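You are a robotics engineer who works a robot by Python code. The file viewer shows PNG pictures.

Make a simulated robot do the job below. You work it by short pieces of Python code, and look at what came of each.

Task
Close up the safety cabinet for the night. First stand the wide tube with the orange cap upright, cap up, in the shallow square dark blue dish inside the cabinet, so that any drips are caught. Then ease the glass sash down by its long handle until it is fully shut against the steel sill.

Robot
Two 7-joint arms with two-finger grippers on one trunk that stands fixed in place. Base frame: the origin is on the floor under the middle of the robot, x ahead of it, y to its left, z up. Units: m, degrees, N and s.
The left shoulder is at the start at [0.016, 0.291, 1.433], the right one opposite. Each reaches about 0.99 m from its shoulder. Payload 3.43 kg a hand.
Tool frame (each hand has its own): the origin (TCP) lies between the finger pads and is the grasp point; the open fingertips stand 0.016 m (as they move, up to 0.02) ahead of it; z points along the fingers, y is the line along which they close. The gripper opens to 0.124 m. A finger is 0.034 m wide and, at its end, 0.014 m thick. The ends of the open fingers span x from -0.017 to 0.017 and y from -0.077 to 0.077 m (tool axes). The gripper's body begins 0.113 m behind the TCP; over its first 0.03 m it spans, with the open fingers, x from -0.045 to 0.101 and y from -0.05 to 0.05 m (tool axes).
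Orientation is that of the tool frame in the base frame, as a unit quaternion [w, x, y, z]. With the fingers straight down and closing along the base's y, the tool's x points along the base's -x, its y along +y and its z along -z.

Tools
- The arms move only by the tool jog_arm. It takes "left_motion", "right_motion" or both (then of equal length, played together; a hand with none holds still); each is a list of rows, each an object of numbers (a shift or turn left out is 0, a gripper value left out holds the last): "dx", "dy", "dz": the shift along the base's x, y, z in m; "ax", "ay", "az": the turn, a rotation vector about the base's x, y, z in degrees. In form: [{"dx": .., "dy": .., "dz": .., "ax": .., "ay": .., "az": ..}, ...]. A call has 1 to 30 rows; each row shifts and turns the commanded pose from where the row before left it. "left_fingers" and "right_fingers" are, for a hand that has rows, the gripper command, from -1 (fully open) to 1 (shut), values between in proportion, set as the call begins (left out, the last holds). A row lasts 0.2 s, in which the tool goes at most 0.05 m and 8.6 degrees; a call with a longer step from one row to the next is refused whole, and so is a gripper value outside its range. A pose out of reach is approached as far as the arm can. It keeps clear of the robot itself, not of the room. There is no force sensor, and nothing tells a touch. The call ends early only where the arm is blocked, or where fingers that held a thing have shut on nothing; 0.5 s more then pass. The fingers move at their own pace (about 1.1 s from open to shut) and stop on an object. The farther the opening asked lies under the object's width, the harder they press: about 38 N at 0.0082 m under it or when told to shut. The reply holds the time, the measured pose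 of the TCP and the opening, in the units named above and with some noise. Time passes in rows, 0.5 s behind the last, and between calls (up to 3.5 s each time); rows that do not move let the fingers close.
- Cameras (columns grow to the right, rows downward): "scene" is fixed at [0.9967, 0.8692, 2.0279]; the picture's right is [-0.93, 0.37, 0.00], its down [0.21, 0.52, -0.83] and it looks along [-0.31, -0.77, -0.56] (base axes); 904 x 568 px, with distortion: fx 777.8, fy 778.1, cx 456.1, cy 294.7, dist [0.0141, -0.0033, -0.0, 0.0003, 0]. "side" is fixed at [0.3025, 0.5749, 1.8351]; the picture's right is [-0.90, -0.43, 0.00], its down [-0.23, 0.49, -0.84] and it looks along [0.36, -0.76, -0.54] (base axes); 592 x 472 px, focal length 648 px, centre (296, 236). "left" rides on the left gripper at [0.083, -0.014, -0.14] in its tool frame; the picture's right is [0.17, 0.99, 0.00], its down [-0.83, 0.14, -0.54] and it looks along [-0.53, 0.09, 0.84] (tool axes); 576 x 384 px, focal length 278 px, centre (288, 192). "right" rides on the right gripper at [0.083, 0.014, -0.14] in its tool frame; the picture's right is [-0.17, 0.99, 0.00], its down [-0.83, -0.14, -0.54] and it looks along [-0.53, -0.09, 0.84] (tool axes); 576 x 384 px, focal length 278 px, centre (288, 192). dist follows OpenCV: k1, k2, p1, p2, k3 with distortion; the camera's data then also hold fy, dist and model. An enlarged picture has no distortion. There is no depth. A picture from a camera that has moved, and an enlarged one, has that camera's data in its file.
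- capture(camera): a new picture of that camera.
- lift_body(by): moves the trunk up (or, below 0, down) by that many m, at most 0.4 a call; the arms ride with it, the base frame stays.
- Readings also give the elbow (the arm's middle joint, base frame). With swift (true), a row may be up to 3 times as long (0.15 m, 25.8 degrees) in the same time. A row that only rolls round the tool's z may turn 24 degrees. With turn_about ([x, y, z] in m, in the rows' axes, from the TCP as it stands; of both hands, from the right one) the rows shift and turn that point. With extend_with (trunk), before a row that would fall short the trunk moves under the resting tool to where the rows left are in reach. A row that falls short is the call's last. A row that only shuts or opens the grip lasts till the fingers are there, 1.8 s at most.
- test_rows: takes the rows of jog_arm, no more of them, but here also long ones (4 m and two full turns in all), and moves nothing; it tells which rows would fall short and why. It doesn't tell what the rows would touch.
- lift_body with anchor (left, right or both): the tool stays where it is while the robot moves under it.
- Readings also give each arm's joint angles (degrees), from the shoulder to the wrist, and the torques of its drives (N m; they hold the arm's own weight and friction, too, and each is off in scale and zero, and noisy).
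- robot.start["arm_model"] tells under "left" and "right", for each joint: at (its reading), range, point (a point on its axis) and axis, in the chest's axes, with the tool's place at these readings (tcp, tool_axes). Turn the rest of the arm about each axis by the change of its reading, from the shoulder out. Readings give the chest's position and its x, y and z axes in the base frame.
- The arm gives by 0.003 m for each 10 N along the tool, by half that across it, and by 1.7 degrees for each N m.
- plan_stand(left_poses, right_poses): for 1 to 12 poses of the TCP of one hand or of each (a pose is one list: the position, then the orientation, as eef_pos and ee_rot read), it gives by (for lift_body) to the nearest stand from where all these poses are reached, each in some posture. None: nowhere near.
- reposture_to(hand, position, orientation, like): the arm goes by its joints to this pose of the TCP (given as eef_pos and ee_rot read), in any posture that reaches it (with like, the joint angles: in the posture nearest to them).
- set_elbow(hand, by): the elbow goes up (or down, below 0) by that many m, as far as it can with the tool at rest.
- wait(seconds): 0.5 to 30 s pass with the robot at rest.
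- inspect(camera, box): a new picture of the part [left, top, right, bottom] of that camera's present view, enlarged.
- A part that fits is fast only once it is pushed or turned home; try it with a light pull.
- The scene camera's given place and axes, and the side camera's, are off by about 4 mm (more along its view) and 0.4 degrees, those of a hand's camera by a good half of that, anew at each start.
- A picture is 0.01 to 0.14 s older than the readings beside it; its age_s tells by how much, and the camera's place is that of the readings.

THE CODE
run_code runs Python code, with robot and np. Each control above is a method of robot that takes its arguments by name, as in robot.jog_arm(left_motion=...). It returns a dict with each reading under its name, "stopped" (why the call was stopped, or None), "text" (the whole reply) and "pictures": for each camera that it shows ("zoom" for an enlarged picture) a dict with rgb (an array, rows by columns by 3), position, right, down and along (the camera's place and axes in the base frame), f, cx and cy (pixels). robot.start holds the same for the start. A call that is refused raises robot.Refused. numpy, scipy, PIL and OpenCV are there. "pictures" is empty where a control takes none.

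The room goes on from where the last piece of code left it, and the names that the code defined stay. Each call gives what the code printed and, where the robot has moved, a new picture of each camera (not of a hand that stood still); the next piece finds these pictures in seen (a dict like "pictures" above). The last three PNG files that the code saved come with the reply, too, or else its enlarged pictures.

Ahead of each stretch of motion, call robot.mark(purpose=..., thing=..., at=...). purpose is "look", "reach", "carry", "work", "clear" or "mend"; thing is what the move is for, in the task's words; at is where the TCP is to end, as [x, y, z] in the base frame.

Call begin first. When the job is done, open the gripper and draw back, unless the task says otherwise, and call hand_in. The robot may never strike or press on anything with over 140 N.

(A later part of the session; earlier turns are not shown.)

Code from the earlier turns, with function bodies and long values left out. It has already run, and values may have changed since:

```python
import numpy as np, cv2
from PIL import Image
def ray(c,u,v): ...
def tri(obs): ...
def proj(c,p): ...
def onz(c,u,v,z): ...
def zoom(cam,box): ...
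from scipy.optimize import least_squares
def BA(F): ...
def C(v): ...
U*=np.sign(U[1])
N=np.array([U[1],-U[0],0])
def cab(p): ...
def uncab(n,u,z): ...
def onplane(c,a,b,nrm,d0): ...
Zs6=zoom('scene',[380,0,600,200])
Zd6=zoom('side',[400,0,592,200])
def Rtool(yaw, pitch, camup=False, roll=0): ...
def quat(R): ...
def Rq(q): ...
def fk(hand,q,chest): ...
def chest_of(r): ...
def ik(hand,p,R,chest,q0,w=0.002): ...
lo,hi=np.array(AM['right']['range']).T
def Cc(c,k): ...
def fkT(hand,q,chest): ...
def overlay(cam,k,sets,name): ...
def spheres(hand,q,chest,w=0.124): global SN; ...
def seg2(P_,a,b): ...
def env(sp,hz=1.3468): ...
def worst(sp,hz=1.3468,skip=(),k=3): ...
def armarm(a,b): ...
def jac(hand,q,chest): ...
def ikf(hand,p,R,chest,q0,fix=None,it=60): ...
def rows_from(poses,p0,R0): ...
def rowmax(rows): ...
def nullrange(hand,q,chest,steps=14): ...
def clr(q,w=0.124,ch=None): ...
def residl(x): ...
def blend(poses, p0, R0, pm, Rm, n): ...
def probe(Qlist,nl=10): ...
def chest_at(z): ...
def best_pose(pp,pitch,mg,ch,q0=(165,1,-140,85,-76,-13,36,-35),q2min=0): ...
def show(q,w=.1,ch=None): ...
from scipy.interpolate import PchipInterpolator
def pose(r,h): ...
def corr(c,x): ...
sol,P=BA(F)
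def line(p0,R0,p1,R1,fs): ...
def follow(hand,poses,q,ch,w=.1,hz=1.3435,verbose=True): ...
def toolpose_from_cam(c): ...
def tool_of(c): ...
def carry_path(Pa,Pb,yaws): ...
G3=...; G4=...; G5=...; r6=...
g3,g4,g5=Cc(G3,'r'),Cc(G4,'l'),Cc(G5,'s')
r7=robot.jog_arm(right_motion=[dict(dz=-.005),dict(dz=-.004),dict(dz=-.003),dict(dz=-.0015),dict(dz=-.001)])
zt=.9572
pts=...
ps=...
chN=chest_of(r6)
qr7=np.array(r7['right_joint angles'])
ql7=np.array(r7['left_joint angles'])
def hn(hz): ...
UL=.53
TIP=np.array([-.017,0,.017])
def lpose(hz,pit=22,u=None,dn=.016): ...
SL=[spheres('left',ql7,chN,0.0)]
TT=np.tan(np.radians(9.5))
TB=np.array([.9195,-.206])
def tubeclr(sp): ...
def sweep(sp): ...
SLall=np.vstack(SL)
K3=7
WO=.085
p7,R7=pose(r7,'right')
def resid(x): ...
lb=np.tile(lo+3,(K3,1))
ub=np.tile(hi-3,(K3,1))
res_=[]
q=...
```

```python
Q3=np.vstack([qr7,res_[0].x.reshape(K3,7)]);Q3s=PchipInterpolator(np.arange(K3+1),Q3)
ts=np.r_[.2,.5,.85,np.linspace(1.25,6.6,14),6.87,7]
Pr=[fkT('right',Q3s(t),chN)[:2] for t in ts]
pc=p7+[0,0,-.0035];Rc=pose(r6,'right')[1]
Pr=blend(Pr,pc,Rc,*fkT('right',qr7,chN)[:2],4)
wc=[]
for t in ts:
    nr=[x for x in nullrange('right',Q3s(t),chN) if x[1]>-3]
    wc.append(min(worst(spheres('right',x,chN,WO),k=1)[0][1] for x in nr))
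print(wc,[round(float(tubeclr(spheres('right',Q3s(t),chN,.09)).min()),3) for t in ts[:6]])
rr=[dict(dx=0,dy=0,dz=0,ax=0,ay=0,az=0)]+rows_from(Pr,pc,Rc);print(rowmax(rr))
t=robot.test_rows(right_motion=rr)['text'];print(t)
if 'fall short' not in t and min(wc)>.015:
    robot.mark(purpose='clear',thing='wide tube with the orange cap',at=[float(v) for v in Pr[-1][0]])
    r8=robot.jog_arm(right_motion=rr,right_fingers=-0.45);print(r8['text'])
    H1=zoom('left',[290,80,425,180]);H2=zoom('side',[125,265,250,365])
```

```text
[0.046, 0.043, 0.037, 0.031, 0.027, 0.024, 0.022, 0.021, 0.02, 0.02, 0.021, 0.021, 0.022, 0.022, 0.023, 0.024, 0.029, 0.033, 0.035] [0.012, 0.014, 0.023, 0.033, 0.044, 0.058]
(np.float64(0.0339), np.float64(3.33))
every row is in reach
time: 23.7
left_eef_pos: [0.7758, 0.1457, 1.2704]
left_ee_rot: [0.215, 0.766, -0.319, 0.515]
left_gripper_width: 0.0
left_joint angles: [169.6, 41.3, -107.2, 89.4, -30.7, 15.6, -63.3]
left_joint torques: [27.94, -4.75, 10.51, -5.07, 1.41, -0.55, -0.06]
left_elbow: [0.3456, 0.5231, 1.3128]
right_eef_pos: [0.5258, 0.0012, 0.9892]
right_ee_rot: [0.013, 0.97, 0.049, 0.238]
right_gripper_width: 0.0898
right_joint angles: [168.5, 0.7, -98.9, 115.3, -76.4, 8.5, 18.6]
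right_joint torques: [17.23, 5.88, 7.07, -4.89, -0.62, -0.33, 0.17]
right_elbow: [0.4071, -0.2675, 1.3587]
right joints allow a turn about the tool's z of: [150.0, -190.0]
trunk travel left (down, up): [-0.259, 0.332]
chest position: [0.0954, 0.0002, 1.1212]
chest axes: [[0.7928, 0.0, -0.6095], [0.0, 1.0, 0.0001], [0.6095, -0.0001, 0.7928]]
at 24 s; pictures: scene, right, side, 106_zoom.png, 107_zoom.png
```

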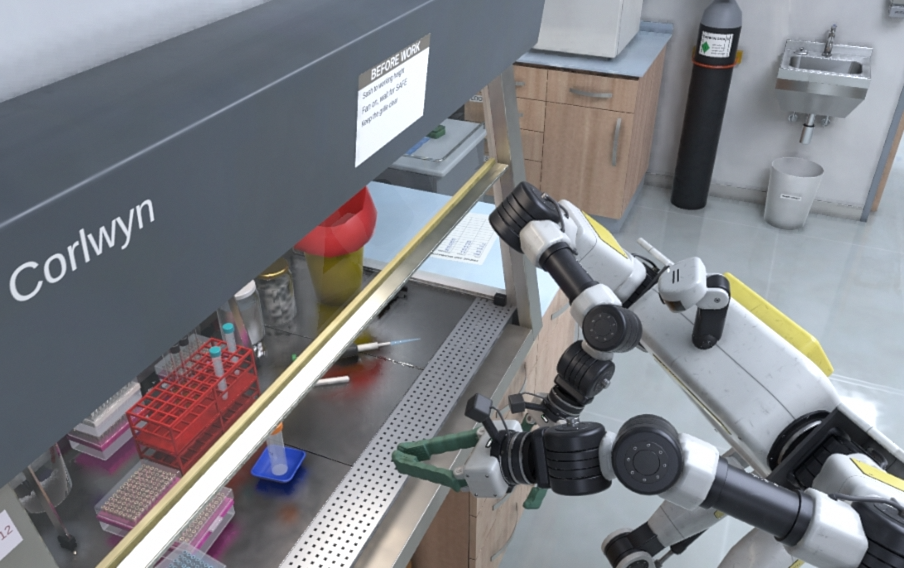

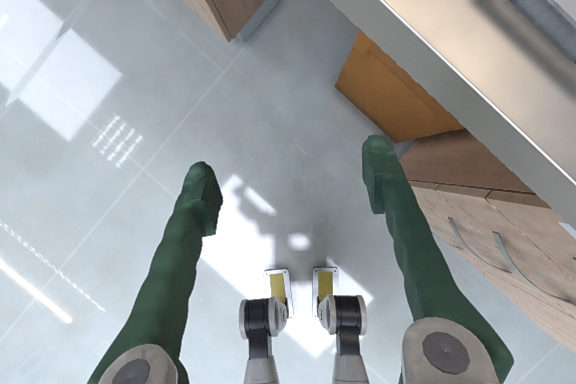

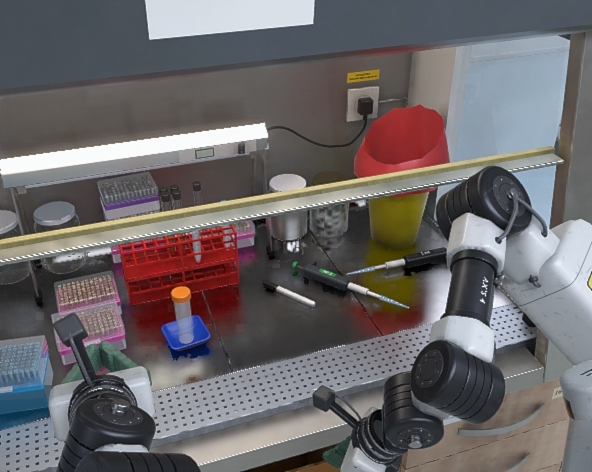

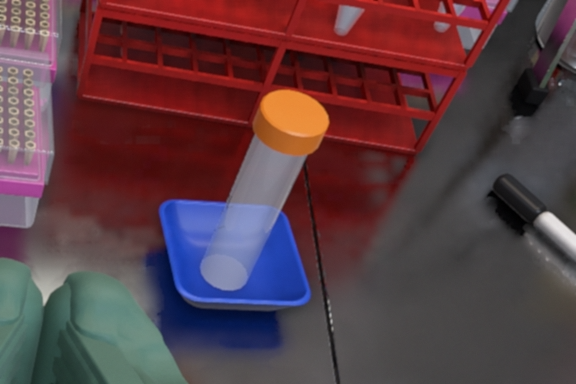

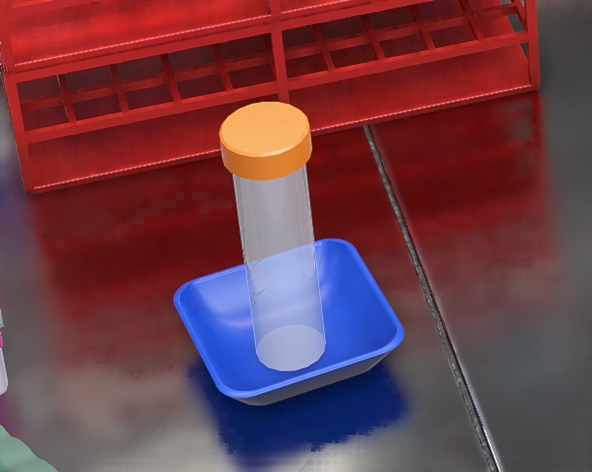

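```python
h1,h2=Cc(H1,'l'),Cc(H2,'d')
print('base',tri([(h1,224,272),(h2,290.5,347.5)]),'cap',tri([(h1,293,114),(h2,264.5,128)]))
J1=zoom('scene',[255,320,375,400]);J2=zoom('side',[110,175,210,250])
j1,j2=Cc(J1,'s'),Cc(J2,'d')
for nm,J,j in(('j1.png',J1,j1),('j2.png',J2,j2)):
    im=np.ascontiguousarray(J['rgb']).copy()
    for n_,z_ in((.5925,1.3435),(.623,1.3385),(.625,1.351),(.635,1.351)):
        for u_ in(.5,.53,.56):
            uv=proj(j,uncab(n_,u_,z_));cv2.circle(im,(int(round(uv[0])),int(round(uv[1]))),2,(255,0,0),-1)
    Image.fromarray(im).save(nm)
chN=chest_of(r8);ql8=np.array(r8['left_joint angles']);qr8=np.array(r8['right_joint angles']);sr8=spheres('right',qr8,chN,.09)
print('right arm to sweep',sweep(sr8).min())
```

```text
base (array([ 0.914 , -0.2011,  0.9669]), [0.0, 0.0]) cap (array([ 0.9172, -0.2059,  1.0779]), [0.0006, 0.0006])
right arm to sweep 0.029401375514355933
at 24 s; pictures: j1.png, j2.png
```

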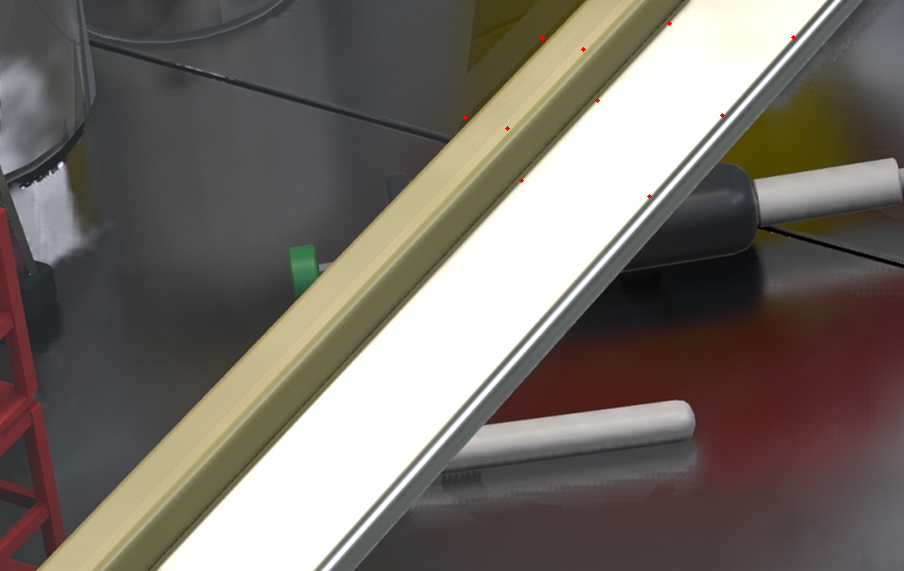

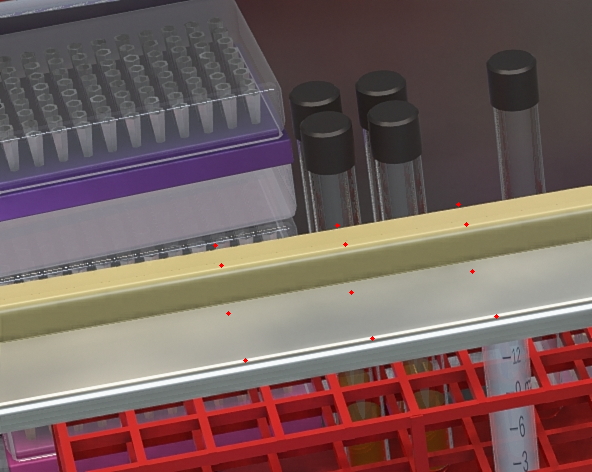

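```python
def line_nz(obs):
    A=[];b=[]
    for c,u_,v_ in obs:
        o,d=ray(c,u_,v_);o2=np.array([o@N,o[2]]);d2=np.array([d@N,d[2]]);nn=np.array([-d2[1],d2[0]]);nn/=np.linalg.norm(nn);A.append(nn);b.append(nn@o2)
    return np.linalg.lstsq(np.array(A),np.array(b),rcond=None)[0]
print('housing edge',line_nz([(Cc(Zs6,'s'),430,256),(Cc(Zs6,'s'),100,530),(Cc(Zd6,'d'),0,122),(C('D'),0,95)]))
print('junction',line_nz([(j1,594,99),(j2,351,284)]),'rail top front',line_nz([(j1,592,57),(j2,346,253)]))
def hn(hz):return 0.590+(hz-1.3435)*TT
p8,R8=pose(r8,'left');Rl0=Rtool(-45.2,22,True)
tip0=cab(p8+R8@TIP);print('tip now',tip0)
way=np.array([tip0,[.50,.60,1.315],[.555,.555,1.352],[.592,.534,1.361],[.607,.53,1.355]])
d=np.r_[0,np.cumsum(np.linalg.norm(np.diff(way,axis=0),axis=1))];cs=PchipInterpolator(d/d[-1],way)
fs=[.04,.12,.23,.35,.47,.58,.68,.77,.85,.91,.96,1]
Pa=[(uncab(*cs(f))-Rl0@TIP,Rl0) for f in fs]
Ps=[lpose(hz) for hz in np.linspace(1.33,.935,14)]
qs=follow('left',Pa+Ps,ql8,chN,0,verbose=False)
for i,q in enumerate(qs):
    hz=1.3435 if i<len(Pa) else np.linspace(1.33,.935,14)[i-len(Pa)]
    sp=spheres('left',q,chN,0);print(np.round(q),cab((Pa+Ps)[i][0]+Rl0@TIP),worst(sp,hz,skip=('finger',),k=1),round(armarm(sp,sr8),3))
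rl=rows_from(Pa+Ps,p8,R8);print(rowmax(rl))
t=robot.test_rows(left_motion=rl)['text'];print(t)
```

```text
housing edge [0.5732 1.5747]
junction [0.6209 1.342 ] rail top front [0.6228 1.3498]
tip now [0.4525 0.6532 1.2482]
[ 170.   40. -107.   89.  -31.   15.  -63.] [0.4562 0.6481 1.2558] [('body/handle', 0.227)] 0.222
[ 170.   39. -104.   87.  -33.   16.  -62.] [0.4643 0.6378 1.2703] [('body/housing', 0.213)] 0.221
[ 170.   36. -102.   85.  -36.   16.  -62.] [0.4768 0.6236 1.2888] [('body/housing', 0.193)] 0.221
[170.  33. -99.  82. -38.  16. -61.] [0.4919 0.608  1.3068] [('body/housing', 0.17)] 0.221
[170.  29. -97.  78. -41.  16. -61.] [0.5084 0.592  1.3227] [('body/housing', 0.148)] 0.213
[170.  25. -96.  75. -42.  16. -61.] [0.5257 0.577  1.3363] [('body/housing', 0.127)] 0.204
[170.  22. -94.  71. -43.  16. -61.] [0.5429 0.5635 1.3467] [('body/housing', 0.107)] 0.197
[170.  19. -94.  68. -44.  16. -62.] [0.5592 0.5522 1.3535] [('body/housing', 0.089)] 0.19
[170.  16. -94.  64. -44.  17. -62.] [0.5752 0.542  1.3586] [('body/housing', 0.072)] 0.184
[170.  13. -94.  61. -44.  17. -62.] [0.5878 0.5356 1.3608] [('body/housing', 0.06)] 0.181
[170.  12. -95.  59. -44.  17. -62.] [0.5983 0.532  1.3595] [('body/housing', 0.052)] 0.177
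[169.  10. -95.  58. -43.  17. -62.] [0.607 0.53  1.355] [('body/housing', 0.049)] 0.174
[167.  13. -94.  64. -42.  13. -61.] [0.6037 0.53   1.328 ] [('body/housing', 0.071)] 0.162
[165.  16. -94.  71. -41.   9. -60.] [0.5987 0.53   1.2976] [('body/handle', 0.098)] 0.15
[163.  19. -94.  77. -39.   5. -60.] [0.5936 0.53   1.2672] [('body/handle', 0.098)] 0.14
[161.  21. -94.  82. -38.   2. -59.] [0.5885 0.53   1.2368] [('body/handle', 0.098)] 0.132
[158.  23. -95.  86. -36.  -2. -59.] [0.5834 0.53   1.2065] [('body/handle', 0.098)] 0.11
[156.  25. -96.  90. -34.  -5. -60.] [0.5783 0.53   1.1761] [('body/handle', 0.098)] 0.09
[154.  26. -97.  94. -32.  -8. -60.] [0.5732 0.53   1.1457] [('body/handle', 0.098)] 0.074
[151.  27. -98.  97. -30. -11. -61.] [0.5681 0.53   1.1153] [('body/handle', 0.098)] 0.062
[149.  29. -99.  99. -28. -14. -63.] [0.5631 0.53   1.0849] [('body/handle', 0.098)] 0.058
[ 146.   30. -100.  101.  -25.  -16.  -65.] [0.558  0.53   1.0545] [('body/handle', 0.098)] 0.06
[ 144.   31. -102.  103.  -22.  -19.  -67.] [0.5529 0.53   1.0242] [('body/handle', 0.098)] 0.062
[ 141.   31. -103.  104.  -19.  -21.  -70.] [0.5478 0.53   0.9938] [('body/handle', 0.098)] 0.069
[ 138.   32. -105.  105.  -16.  -23.  -73.] [0.5427 0.53   0.9634] [('body/handle', 0.098)] 0.071
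[ 135.   33. -106.  106.  -12.  -24.  -76.] [0.5376 0.53   0.933 ] [('body/sill', 0.087)] 0.06
(np.float64(0.0308), np.float64(0.17))
every row is in reach
at 24 s; pictures: scene, side
```

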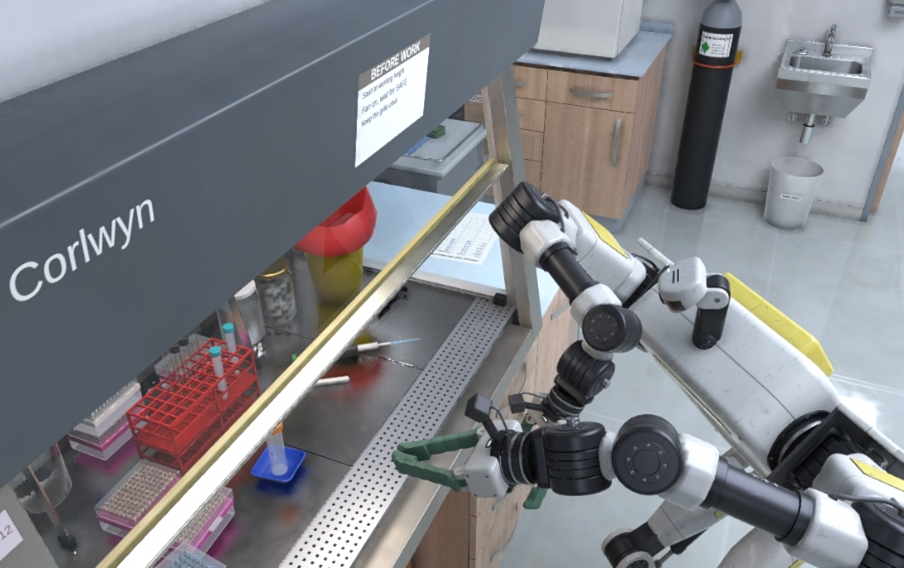

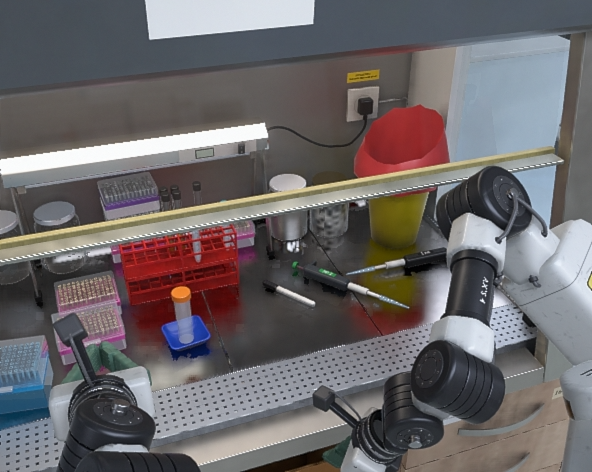

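```python
robot.mark(purpose='reach',thing='long handle of the glass sash',at=[float(v) for v in Pa[-1][0]])
r9=robot.jog_arm(left_motion=rl[:len(Pa)]);print(r9['text'])
p9,R9=pose(r9,'left');print(cab(p9+R9@TIP))
def tipzoom(p):
    out=[]
    for cam,k,w,h in(('scene','s',75,48),('side','d',50,40)):
        uv=proj(Cc(seen[cam],k),p);H_,W_=seen[cam]['rgb'].shape[:2]
        x=int(np.clip(uv[0],w,W_-w));y=int(np.clip(uv[1],h,H_-h));out.append(zoom(cam,[x-w,y-h,x+w,y+h]))
    return out
T1=tipzoom(p9)
```

```text
time: 26.5
left_eef_pos: [0.7974, -0.0498, 1.3764]
left_ee_rot: [0.215, 0.766, -0.319, 0.515]
left_gripper_width: 0.0
left_joint angles: [163.8, 9.8, -81.3, 54.8, -53.2, 10.8, -72.1]
left_joint torques: [31.22, 1.0, 8.0, -3.07, 1.66, -0.39, -0.02]
left_elbow: [0.4206, 0.3247, 1.3383]
right_eef_pos: [0.5261, 0.0008, 0.9893]
right_ee_rot: [0.013, 0.97, 0.049, 0.237]
right_gripper_width: 0.0898
right_joint angles: [168.5, 0.8, -98.9, 115.2, -76.4, 8.5, 18.5]
right_joint torques: [17.2, 6.12, 7.55, -4.32, -0.53, -0.46, 0.14]
right_elbow: [0.4058, -0.2655, 1.3596]
left joints allow a turn about the tool's z of: [110.0, -290.0]
trunk travel left (down, up): [-0.259, 0.332]
chest position: [0.0954, 0.0002, 1.1215]
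chest axes: [[0.7929, 0.0, -0.6093], [0.0, 1.0, 0.0001], [0.6093, -0.0001, 0.7929]]
[0.6064 0.5308 1.3542]
at 27 s; pictures: scene, left, side, 114_zoom.png, 115_zoom.png
```

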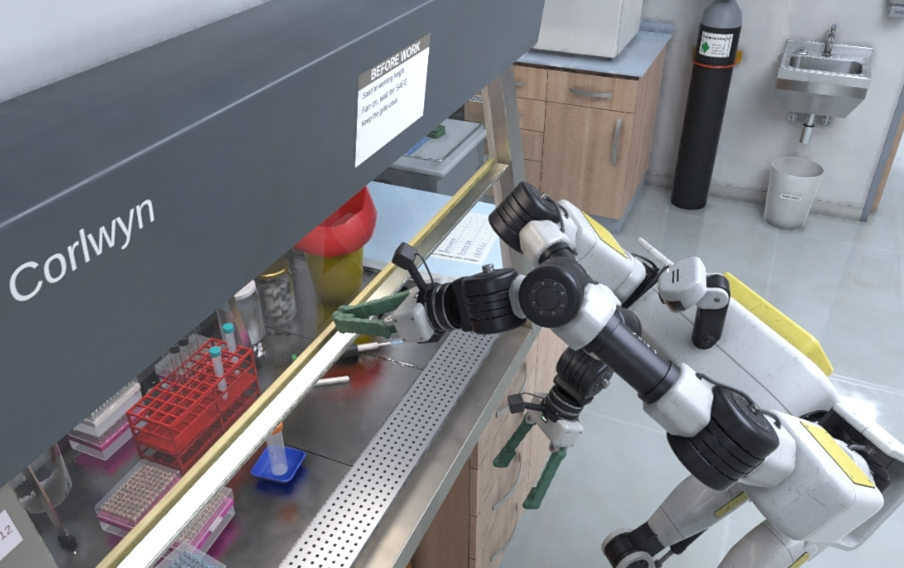

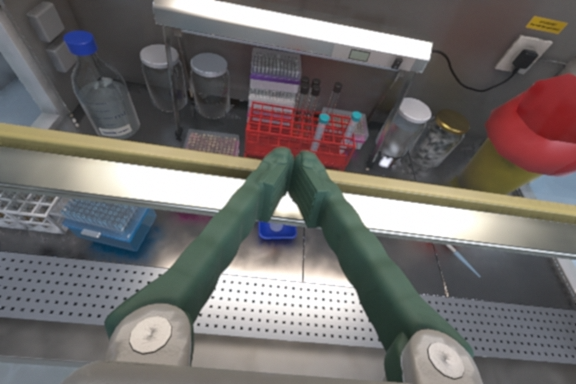

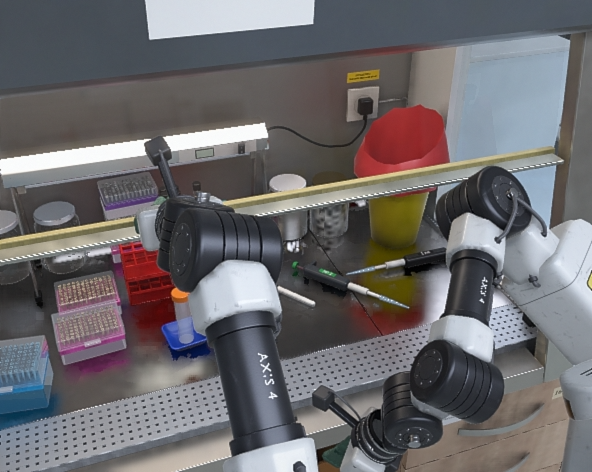

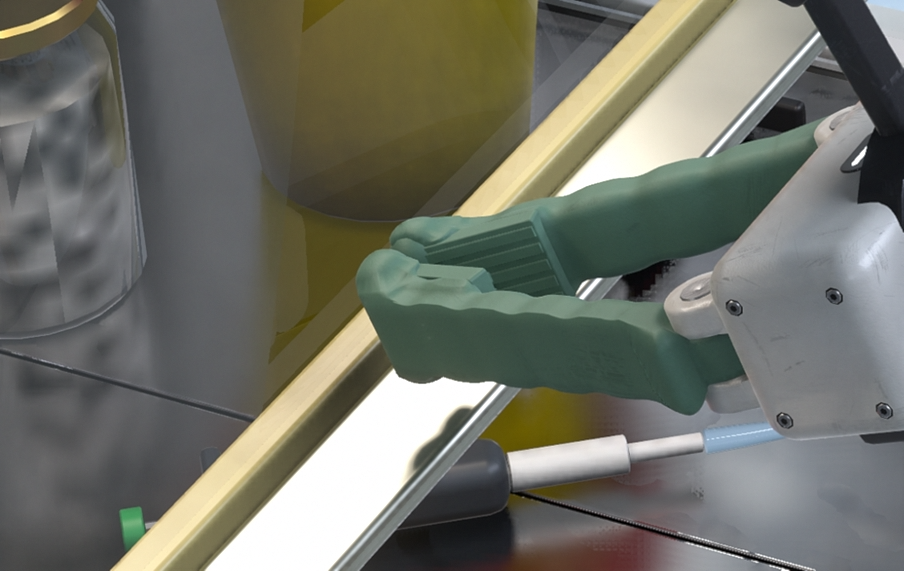

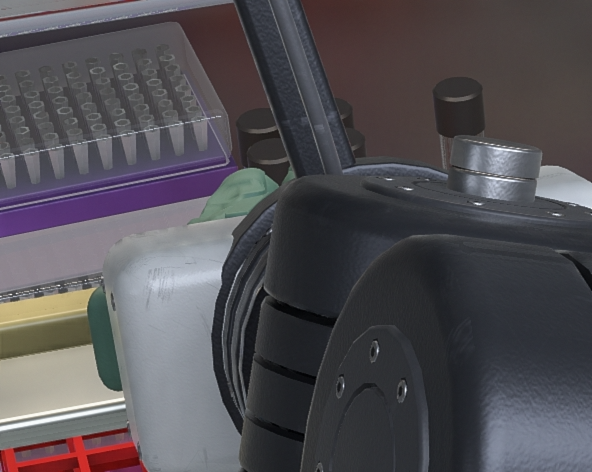

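```python
t1=Cc(T1[0],'s');l9=Cc(seen['left'],'l')
for nm,a,b,du in(('bottom front',397,372,.013),('bottom',420,382,.016),('bottom back',442,378,.018),('top front',356,278,.010),('shaft',500,383,.024)):
    q=onplane(t1,a,b,U,.5308+du);print(nm,cab(q),R9.T@(q-p9))
T1l=zoom('left',[190,120,390,253]);t1l=Cc(T1l,'l')
im=np.ascontiguousarray(T1l['rgb']).copy()
for n_,z_ in((.590,1.340),(.621,1.342),(.6228,1.3498),(.634,1.350)):
    for u_ in(.475,.53,.58):
        uv=proj(t1l,uncab(n_,u_,z_));cv2.circle(im,(int(round(uv[0])),int(round(uv[1]))),2,(255,0,0),-1)
Image.fromarray(im).save('t.png')
```

```text
bottom front [0.6071 0.5438 1.3568] [-0.0143 -0.013   0.0166]
bottom [0.5987 0.5468 1.3583] [-0.0162 -0.016   0.0083]
bottom back [0.5909 0.5488 1.3631] [-0.0146 -0.018  -0.0007]
top front [0.6182 0.5408 1.3801] [ 0.0113 -0.01    0.0181]
shaft [0.5707 0.5548 1.3715] [-0.0144 -0.0239 -0.0226]
at 27 s; pictures: t.png
```

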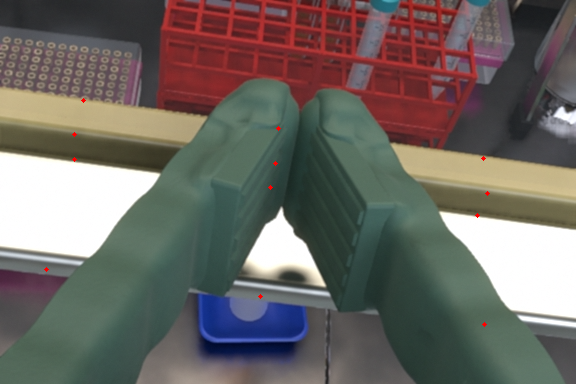

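```python
def downrows(steps,extra=0.0):
    tot=sum(steps);o=[]
    for s_ in steps:
        v=N*(-s_*TT+extra*s_/tot);o.append(dict(dx=float(v[0]),dy=float(v[1]),dz=-float(s_)))
    return o
rl=downrows([.006,.005,.004],extra=.004)+downrows([.005,.008,.012,.016,.02,.02,.02,.02,.02,.016,.01,.005])
robot.mark(purpose='work',thing='long handle of the glass sash',at=[float(v) for v in lpose(.94)[0]])
r10=robot.jog_arm(left_motion=rl);print(r10['text'])
pcmd=Pa[-1][0]+np.sum([[r['dx'],r['dy'],r['dz']] for r in rl],0)
p10,R10=pose(r10,'left');print('tip',cab(p10+R10@TIP),'err',cab(p10-pcmd))
T2=tipzoom(p10)
```

```text
time: 29.9
left_eef_pos: [0.7777, -0.0306, 1.1982]
left_ee_rot: [0.218, 0.761, -0.317, 0.522]
left_gripper_width: 0.0
left_joint angles: [146.9, 24.8, -81.7, 89.5, -42.7, -9.8, -67.0]
left_joint torques: [21.9, -1.7, 3.95, -1.04, -1.21, 0.95, -0.14]
left_elbow: [0.451, 0.425, 1.2307]
right_eef_pos: [0.5264, 0.0004, 0.9898]
right_ee_rot: [0.013, 0.97, 0.049, 0.237]
right_gripper_width: 0.0898
right_joint angles: [168.5, 0.8, -98.9, 115.2, -76.4, 8.6, 18.5]
right_joint torques: [17.2, 5.22, 7.24, -4.61, -0.66, -0.37, 0.21]
right_elbow: [0.4058, -0.2655, 1.3596]
left joints allow a turn about the tool's z of: [120.0, -270.0]
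trunk travel left (down, up): [-0.259, 0.332]
chest position: [0.0949, 0.0001, 1.1209]
chest axes: [[0.7932, 0.0, -0.6089], [0.0, 1.0, 0.0], [0.6089, 0.0, 0.7932]]
tip [0.5793 0.5304 1.1762] err [-0.0007  0.0004  0.0081]
at 30 s; pictures: scene, left, side, 119_zoom.png, 120_zoom.png
```

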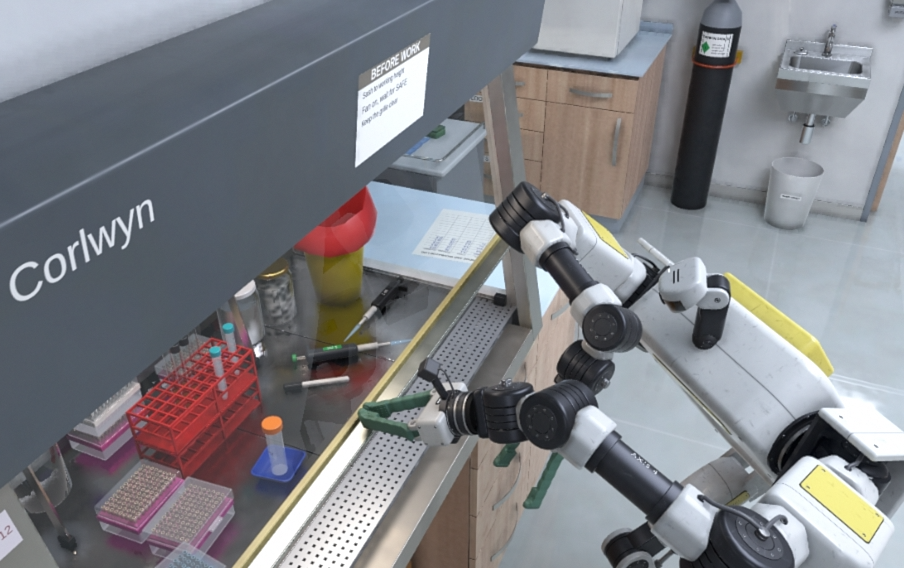

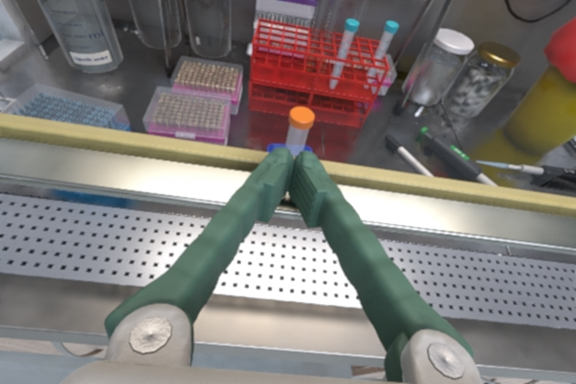

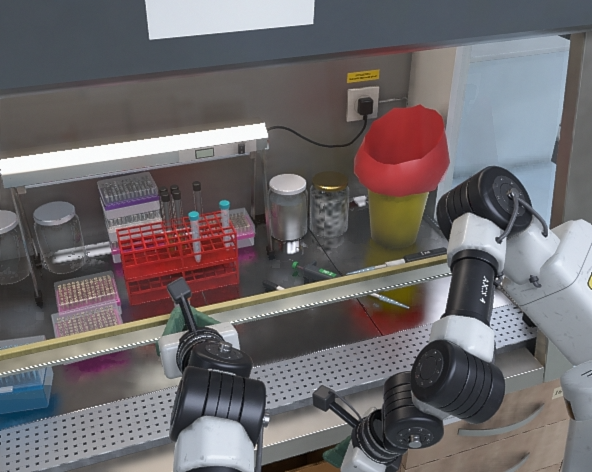

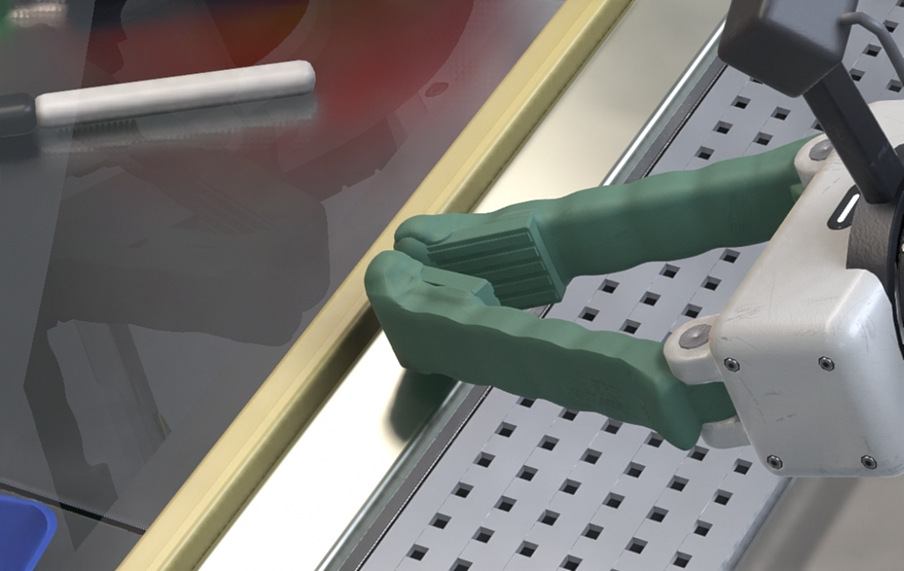

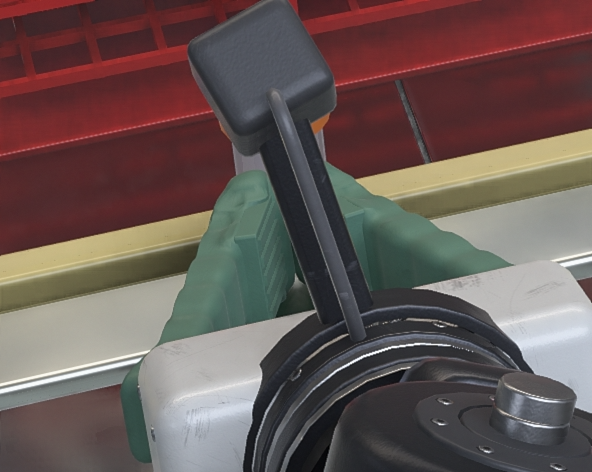

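```python
ta,tb_=Cc(T2[0],'s'),Cc(T2[1],'d')
jn=line_nz([(ta,300,434),(ta,560,97),(tb_,60,302),(tb_,540,194)]);print('junction',jn,'tilt',np.degrees(np.arctan((.6209-jn[0])/(1.342-jn[1]))),'tip to junction',jn[0]-cab(p10+R10@TIP)[0])
print(list(zip(SN[:9],np.round(sweep(sr8)[:9],3).tolist())))
rl=downrows([.005,.01,.016,.02,.02,.02,.02,.02,.02,.018,.015,.012,.009,.007,.005,.004])
t=robot.test_rows(left_motion=rl+downrows([.01,.01,.01]))['text'];print(t)
if 'fall short' not in t and .009<jn[0]-cab(p10+R10@TIP)[0]<.016:
    r11=robot.jog_arm(left_motion=rl);print(r11['text'])
    pcmd=pcmd+np.sum([[r['dx'],r['dy'],r['dz']] for r in rl],0)
    p11,R11=pose(r11,'left');print('tip',cab(p11+R11@TIP),'err',cab(p11-pcmd))
    T3=tipzoom(p11)
```

```text
junction [0.5921 1.1766] tilt 9.892632414257056 tip to junction 0.01271570201021932
[('upper', 0.136), ('upper', 0.101), ('upper', 0.078), ('upper', 0.082), ('elbow', 0.027), ('elbow', 0.054), ('elbow', 0.082), ('fore', 0.105), ('fore', 0.135)]
every row is in reach
time: 33.5
left_eef_pos: [0.7513, -0.0052, 0.9799]
left_ee_rot: [0.218, 0.761, -0.317, 0.522]
left_gripper_width: 0.0
left_joint angles: [126.1, 33.7, -90.0, 104.8, -22.0, -24.6, -81.5]
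left_joint torques: [20.08, 0.09, 3.51, 0.09, -1.41, 0.38, -0.06]
left_elbow: [0.4458, 0.4797, 1.1002]
right_eef_pos: [0.5262, 0.0003, 0.9899]
right_ee_rot: [0.013, 0.97, 0.049, 0.237]
right_gripper_width: 0.0898
right_joint angles: [168.4, 0.8, -98.9, 115.3, -76.4, 8.5, 18.5]
right_joint torques: [16.89, 5.85, 7.0, -4.69, -0.62, -0.38, 0.24]
right_elbow: [0.4058, -0.2655, 1.3596]
left joints allow a turn about the tool's z of: [120.0, -300.0]
trunk travel left (down, up): [-0.259, 0.332]
chest position: [0.0931, -0.0002, 1.1221]
chest axes: [[0.7936, 0.0, -0.6085], [0.0, 1.0, 0.0], [0.6085, 0.0, 0.7936]]
tip [0.5427 0.5295 0.9579] err [-0.0004 -0.0005  0.0108]
at 33 s; pictures: scene, left, side, 124_zoom.png, 125_zoom.png
```

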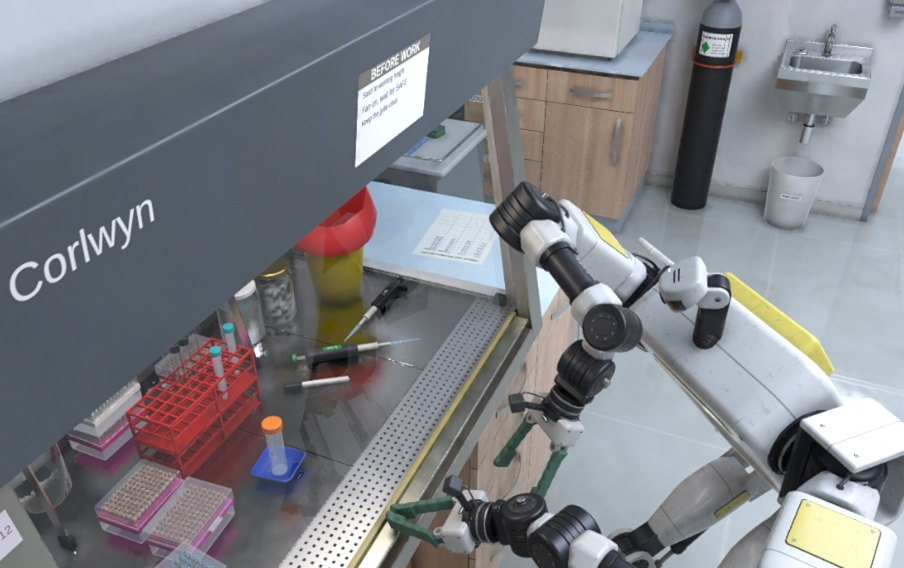

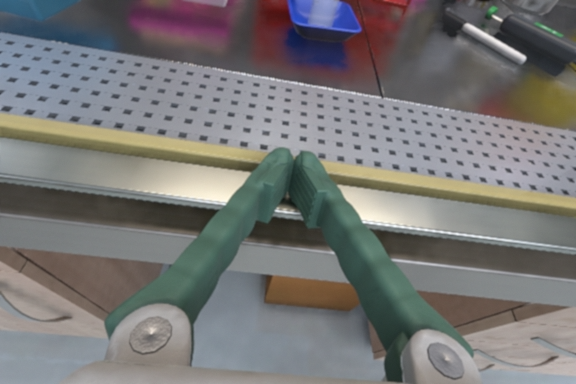

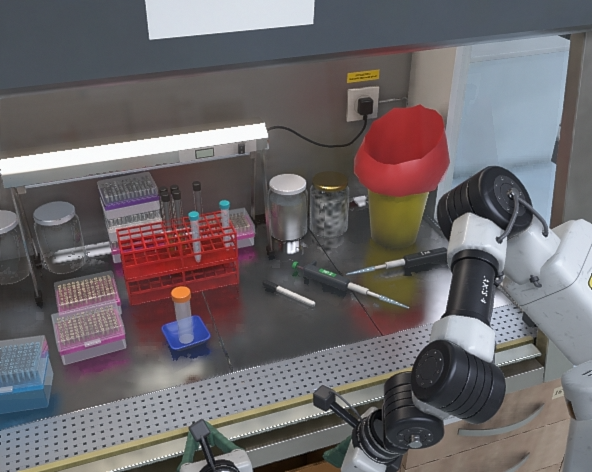

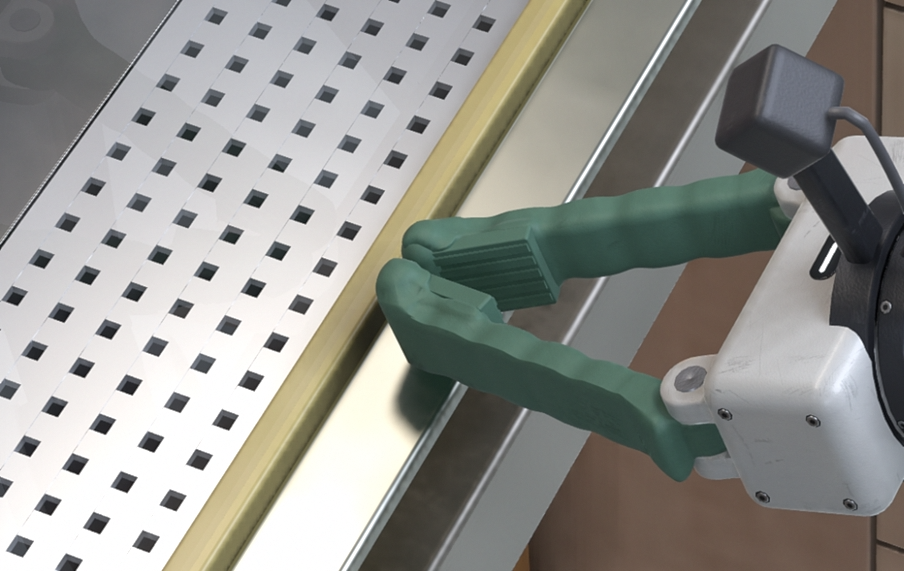

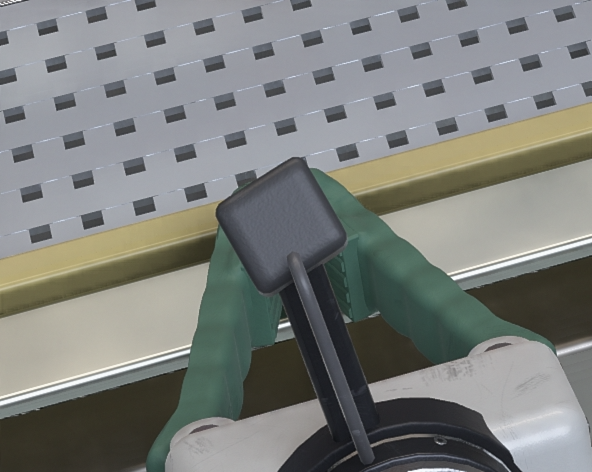

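```python
rl=downrows([.003,.003,.003,.003,.003,.0025,.0025,.002,.002])
r12=robot.jog_arm(left_motion=rl);print(r12['text'])
pcmd=pcmd+np.sum([[r['dx'],r['dy'],r['dz']] for r in rl],0)
p12,R12=pose(r12,'left');print('tip',cab(p12+R12@TIP),'err',cab(p12-pcmd))
_,_,J=jac('left',np.array(r12['left_joint angles']),chest_of(r12))
print('force change',np.linalg.lstsq(J[:3].T,np.array(r12['left_joint torques'])-np.array(r11['left_joint torques']),rcond=None)[0])
E1=zoom('scene',[440,280,590,375]);E2=zoom('side',[480,310,580,390]);E3=zoom('left',[0,100,210,240])
```

```text
time: 35.4
left_eef_pos: [0.7506, -0.0025, 0.9688]
left_ee_rot: [0.221, 0.755, -0.314, 0.532]
left_gripper_width: 0.0
left_joint angles: [124.5, 34.3, -91.5, 105.1, -17.8, -25.1, -84.1]
left_joint torques: [3.56, 1.04, -9.52, 0.01, -5.78, 0.7, -0.07]
left_elbow: [0.4473, 0.4813, 1.0886]
right_eef_pos: [0.525, -0.0009, 0.9907]
right_ee_rot: [0.013, 0.97, 0.049, 0.238]
right_gripper_width: 0.0898
right_joint angles: [168.4, 0.8, -99.0, 115.3, -76.4, 8.5, 18.6]
right_joint torques: [17.15, 6.06, 6.76, -4.72, -0.65, -0.38, 0.16]
right_elbow: [0.4058, -0.2655, 1.3596]
left joints allow a turn about the tool's z of: [110.0, -300.0]
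trunk travel left (down, up): [-0.259, 0.332]
chest position: [0.093, 0.0003, 1.1231]
chest axes: [[0.7947, 0.0002, -0.607], [0.0, 1.0, 0.0004], [0.607, -0.0003, 0.7947]]
tip [0.5409 0.531  0.9471] err [0.0013 0.0009 0.0237]
force change [ -0.8218   0.5741 -22.7849]
at 35 s; pictures: scene, left, side, 128_zoom.png, 129_zoom.png, 130_zoom.png
```

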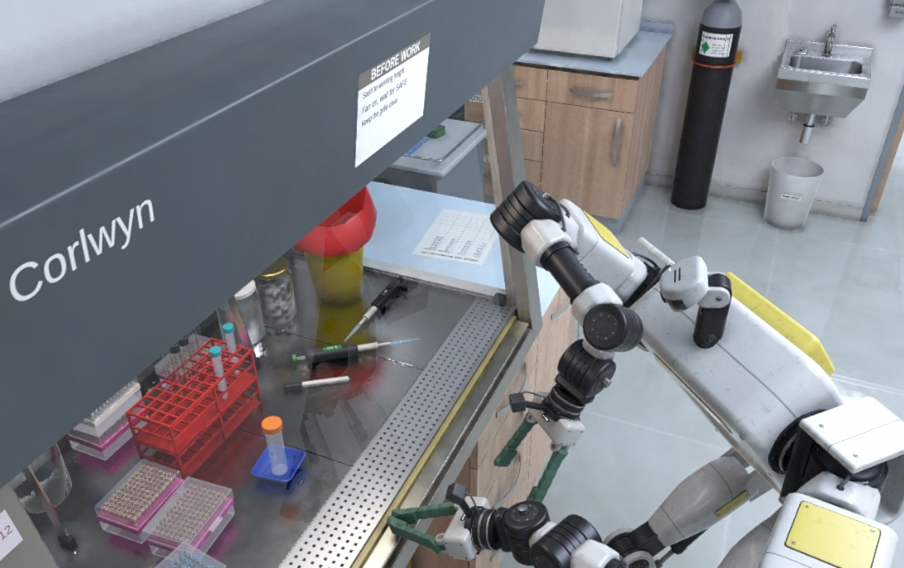

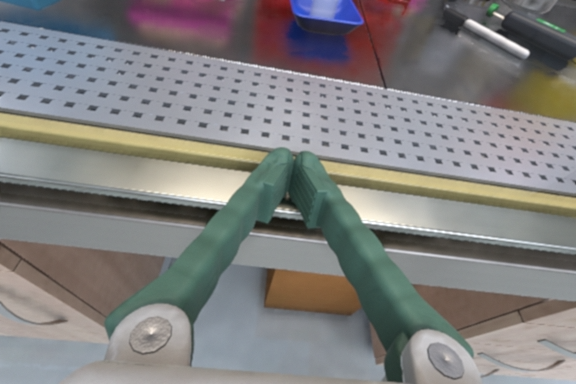

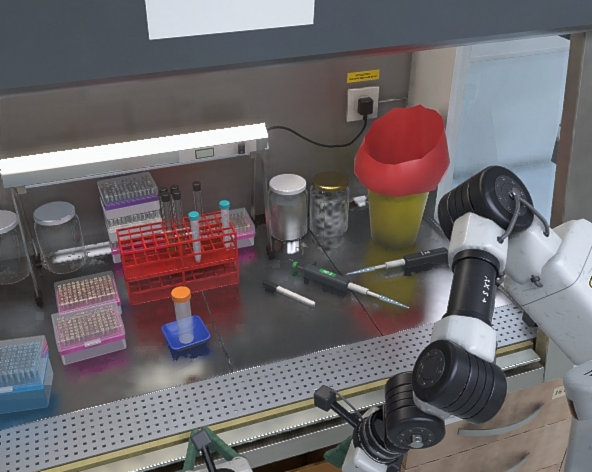

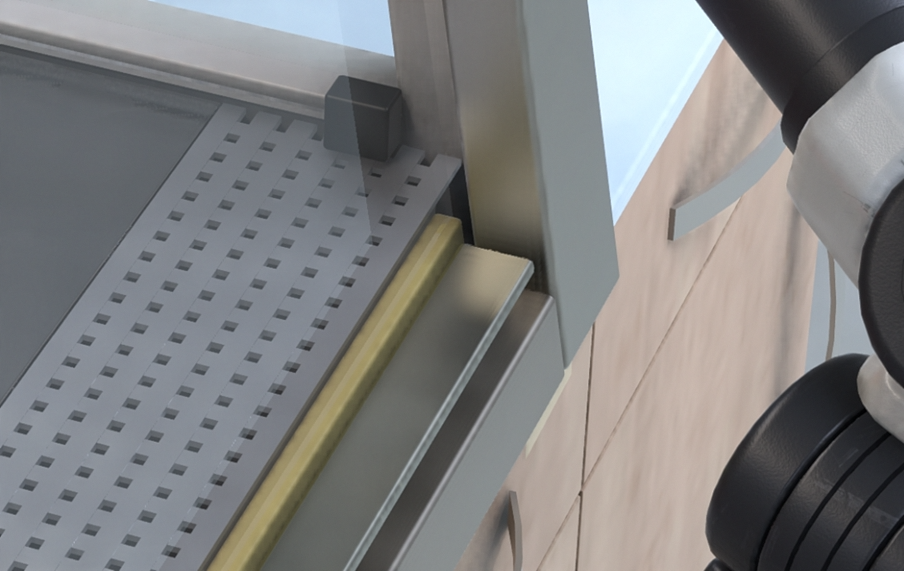

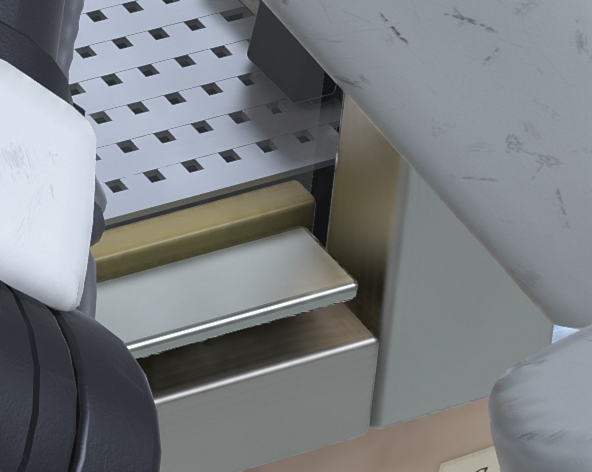

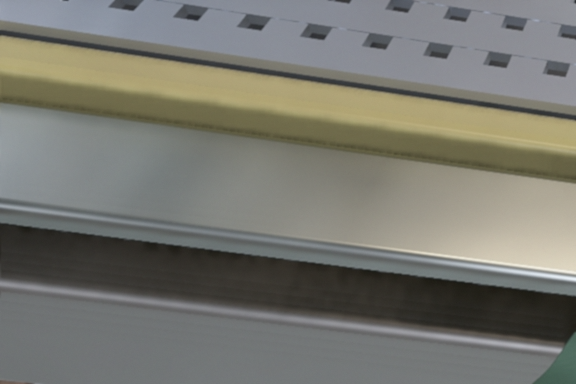

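```python
e1,e2=Cc(E1,'s'),Cc(E2,'d')
for nm,a,b in(('handle',(532,262),(355,285)),('railF',(460,220),(313,198)),('railB',(436,213),(294,180)),('sill',(551,296),(375,339))):
    p,e=tri([(e1,*a),(e2,*b)]);print(nm,cab(p),e)
print('before: handle',cab(P['hR2']),'railF',cab(P['railF2']),'sillB',cab(P['sillB']))
for nm,pts_,n_ in(('rail bottom',[(20,22),(300,80),(560,136)],.619),('handle under',[(20,3),(300,57),(560,113)],.590),('handle top',[(400,0),(560,35)],.592)):
    print(nm,[round(float(onplane(C('B4'),a,b,N,n_)[2]),4) for a,b in pts_])
E4=zoom('right',[380,0,576,130])
print(cab(E4['position']))
```

```text
handle [ 0.5265 -0.1363  0.9467] [0.0, 0.0]
railF [ 0.5593 -0.1419  0.9547] [0.0003, 0.0003]
railB [ 0.5692 -0.1416  0.955 ] [0.0002, 0.0002]
sill [ 0.5201 -0.1446  0.9259] [0.0004, 0.0004]
before: handle [ 0.5934 -0.1357  1.3435] railF [ 0.6256 -0.14    1.3511] sillB [ 0.5808 -0.1461  0.925 ]
rail bottom [1.3271, 1.3273, 1.3272]
handle under [1.3369, 1.3375, 1.3374]
handle top [1.3446, 1.3446]
[0.3801 0.3757 1.1527]
at 35 s; pictures: 132_zoom.png
```

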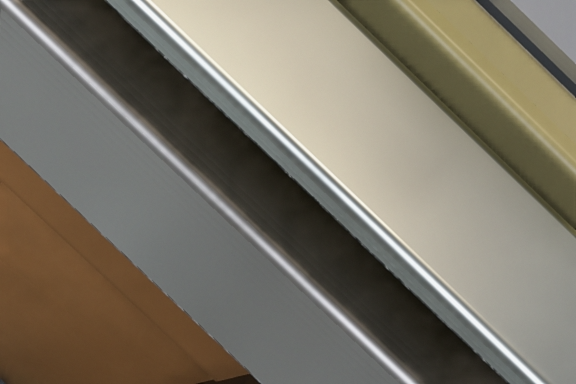

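```python
def crows(L):
    o=[]
    for n_,u_,z_ in L:
        v=uncab(n_,u_,z_);o.append(dict(dx=float(v[0]),dy=float(v[1]),dz=float(v[2])))
    return o
ra=crows([(0,0,.012),(0,0,.016),(-.004,.002,.016),(-.012,.008,.014)])
rb=crows([(-.015,.012,.012),(-.024,.018,.014),(-.026,.02,.014),(-.022,.018,.012),(-.012,.01,.006),(-.005,.004,.002)])
pend=pcmd+np.sum([[r['dx'],r['dy'],r['dz']] for r in ra+rb],0)
q,e=ikf('left',pend,Rl0,chN,np.array(r12['left_joint angles']));print(cab(pend),np.round(q),armarm(spheres('left',q,chN),sr8))
t=robot.test_rows(left_motion=ra+rb)['text'];print(t)
if 'fall short' not in t:
    robot.mark(purpose='clear',thing='long handle of the glass sash',at=[float(v) for v in pend])
    r13=robot.jog_arm(left_motion=ra);print(r13['stopped'],cab(r13['left_eef_pos']))
    if r13['stopped'] is None:
        r14=robot.jog_arm(left_motion=rb,left_fingers=-1);print(r14['text'])
    E1b=zoom('scene',[440,280,590,375]);E2b=zoom('side',[480,310,580,390]);E5=zoom('scene',[200,385,360,500])
```

```text
[0.4093 0.622  1.0631] [136.  54. -87. 113. -31.  -8. -77.] 0.14260389613890462
every row is in reach
None [0.5123 0.5406 1.0055]
time: 38.4
left_eef_pos: [0.7277, 0.1502, 1.0628]
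left_ee_rot: [0.215, 0.765, -0.318, 0.518]
left_gripper_width: 0.1239
left_joint angles: [134.7, 54.8, -85.2, 112.8, -31.8, -8.3, -77.9]
left_joint torques: [27.21, -1.04, 11.99, -1.59, 1.6, -0.15, -0.07]
left_elbow: [0.3557, 0.5886, 1.1442]
right_eef_pos: [0.526, -0.0009, 0.9891]
right_ee_rot: [0.013, 0.97, 0.049, 0.237]
right_gripper_width: 0.0898
right_joint angles: [168.5, 0.8, -98.8, 115.2, -76.5, 8.6, 18.5]
right_joint torques: [17.37, 5.26, 6.37, -4.92, -0.67, -0.4, 0.24]
right_elbow: [0.4058, -0.2655, 1.3596]
left joints allow a turn about the tool's z of: [100.0, -260.0]
trunk travel left (down, up): [-0.259, 0.332]
chest position: [0.0943, 0.0001, 1.1212]
chest axes: [[0.7926, 0.0001, -0.6097], [-0.0001, 1.0, 0.0001], [0.6097, 0.0, 0.7926]]
at 38 s; pictures: scene, left, side, 136_zoom.png, 137_zoom.png, 138_zoom.png
```

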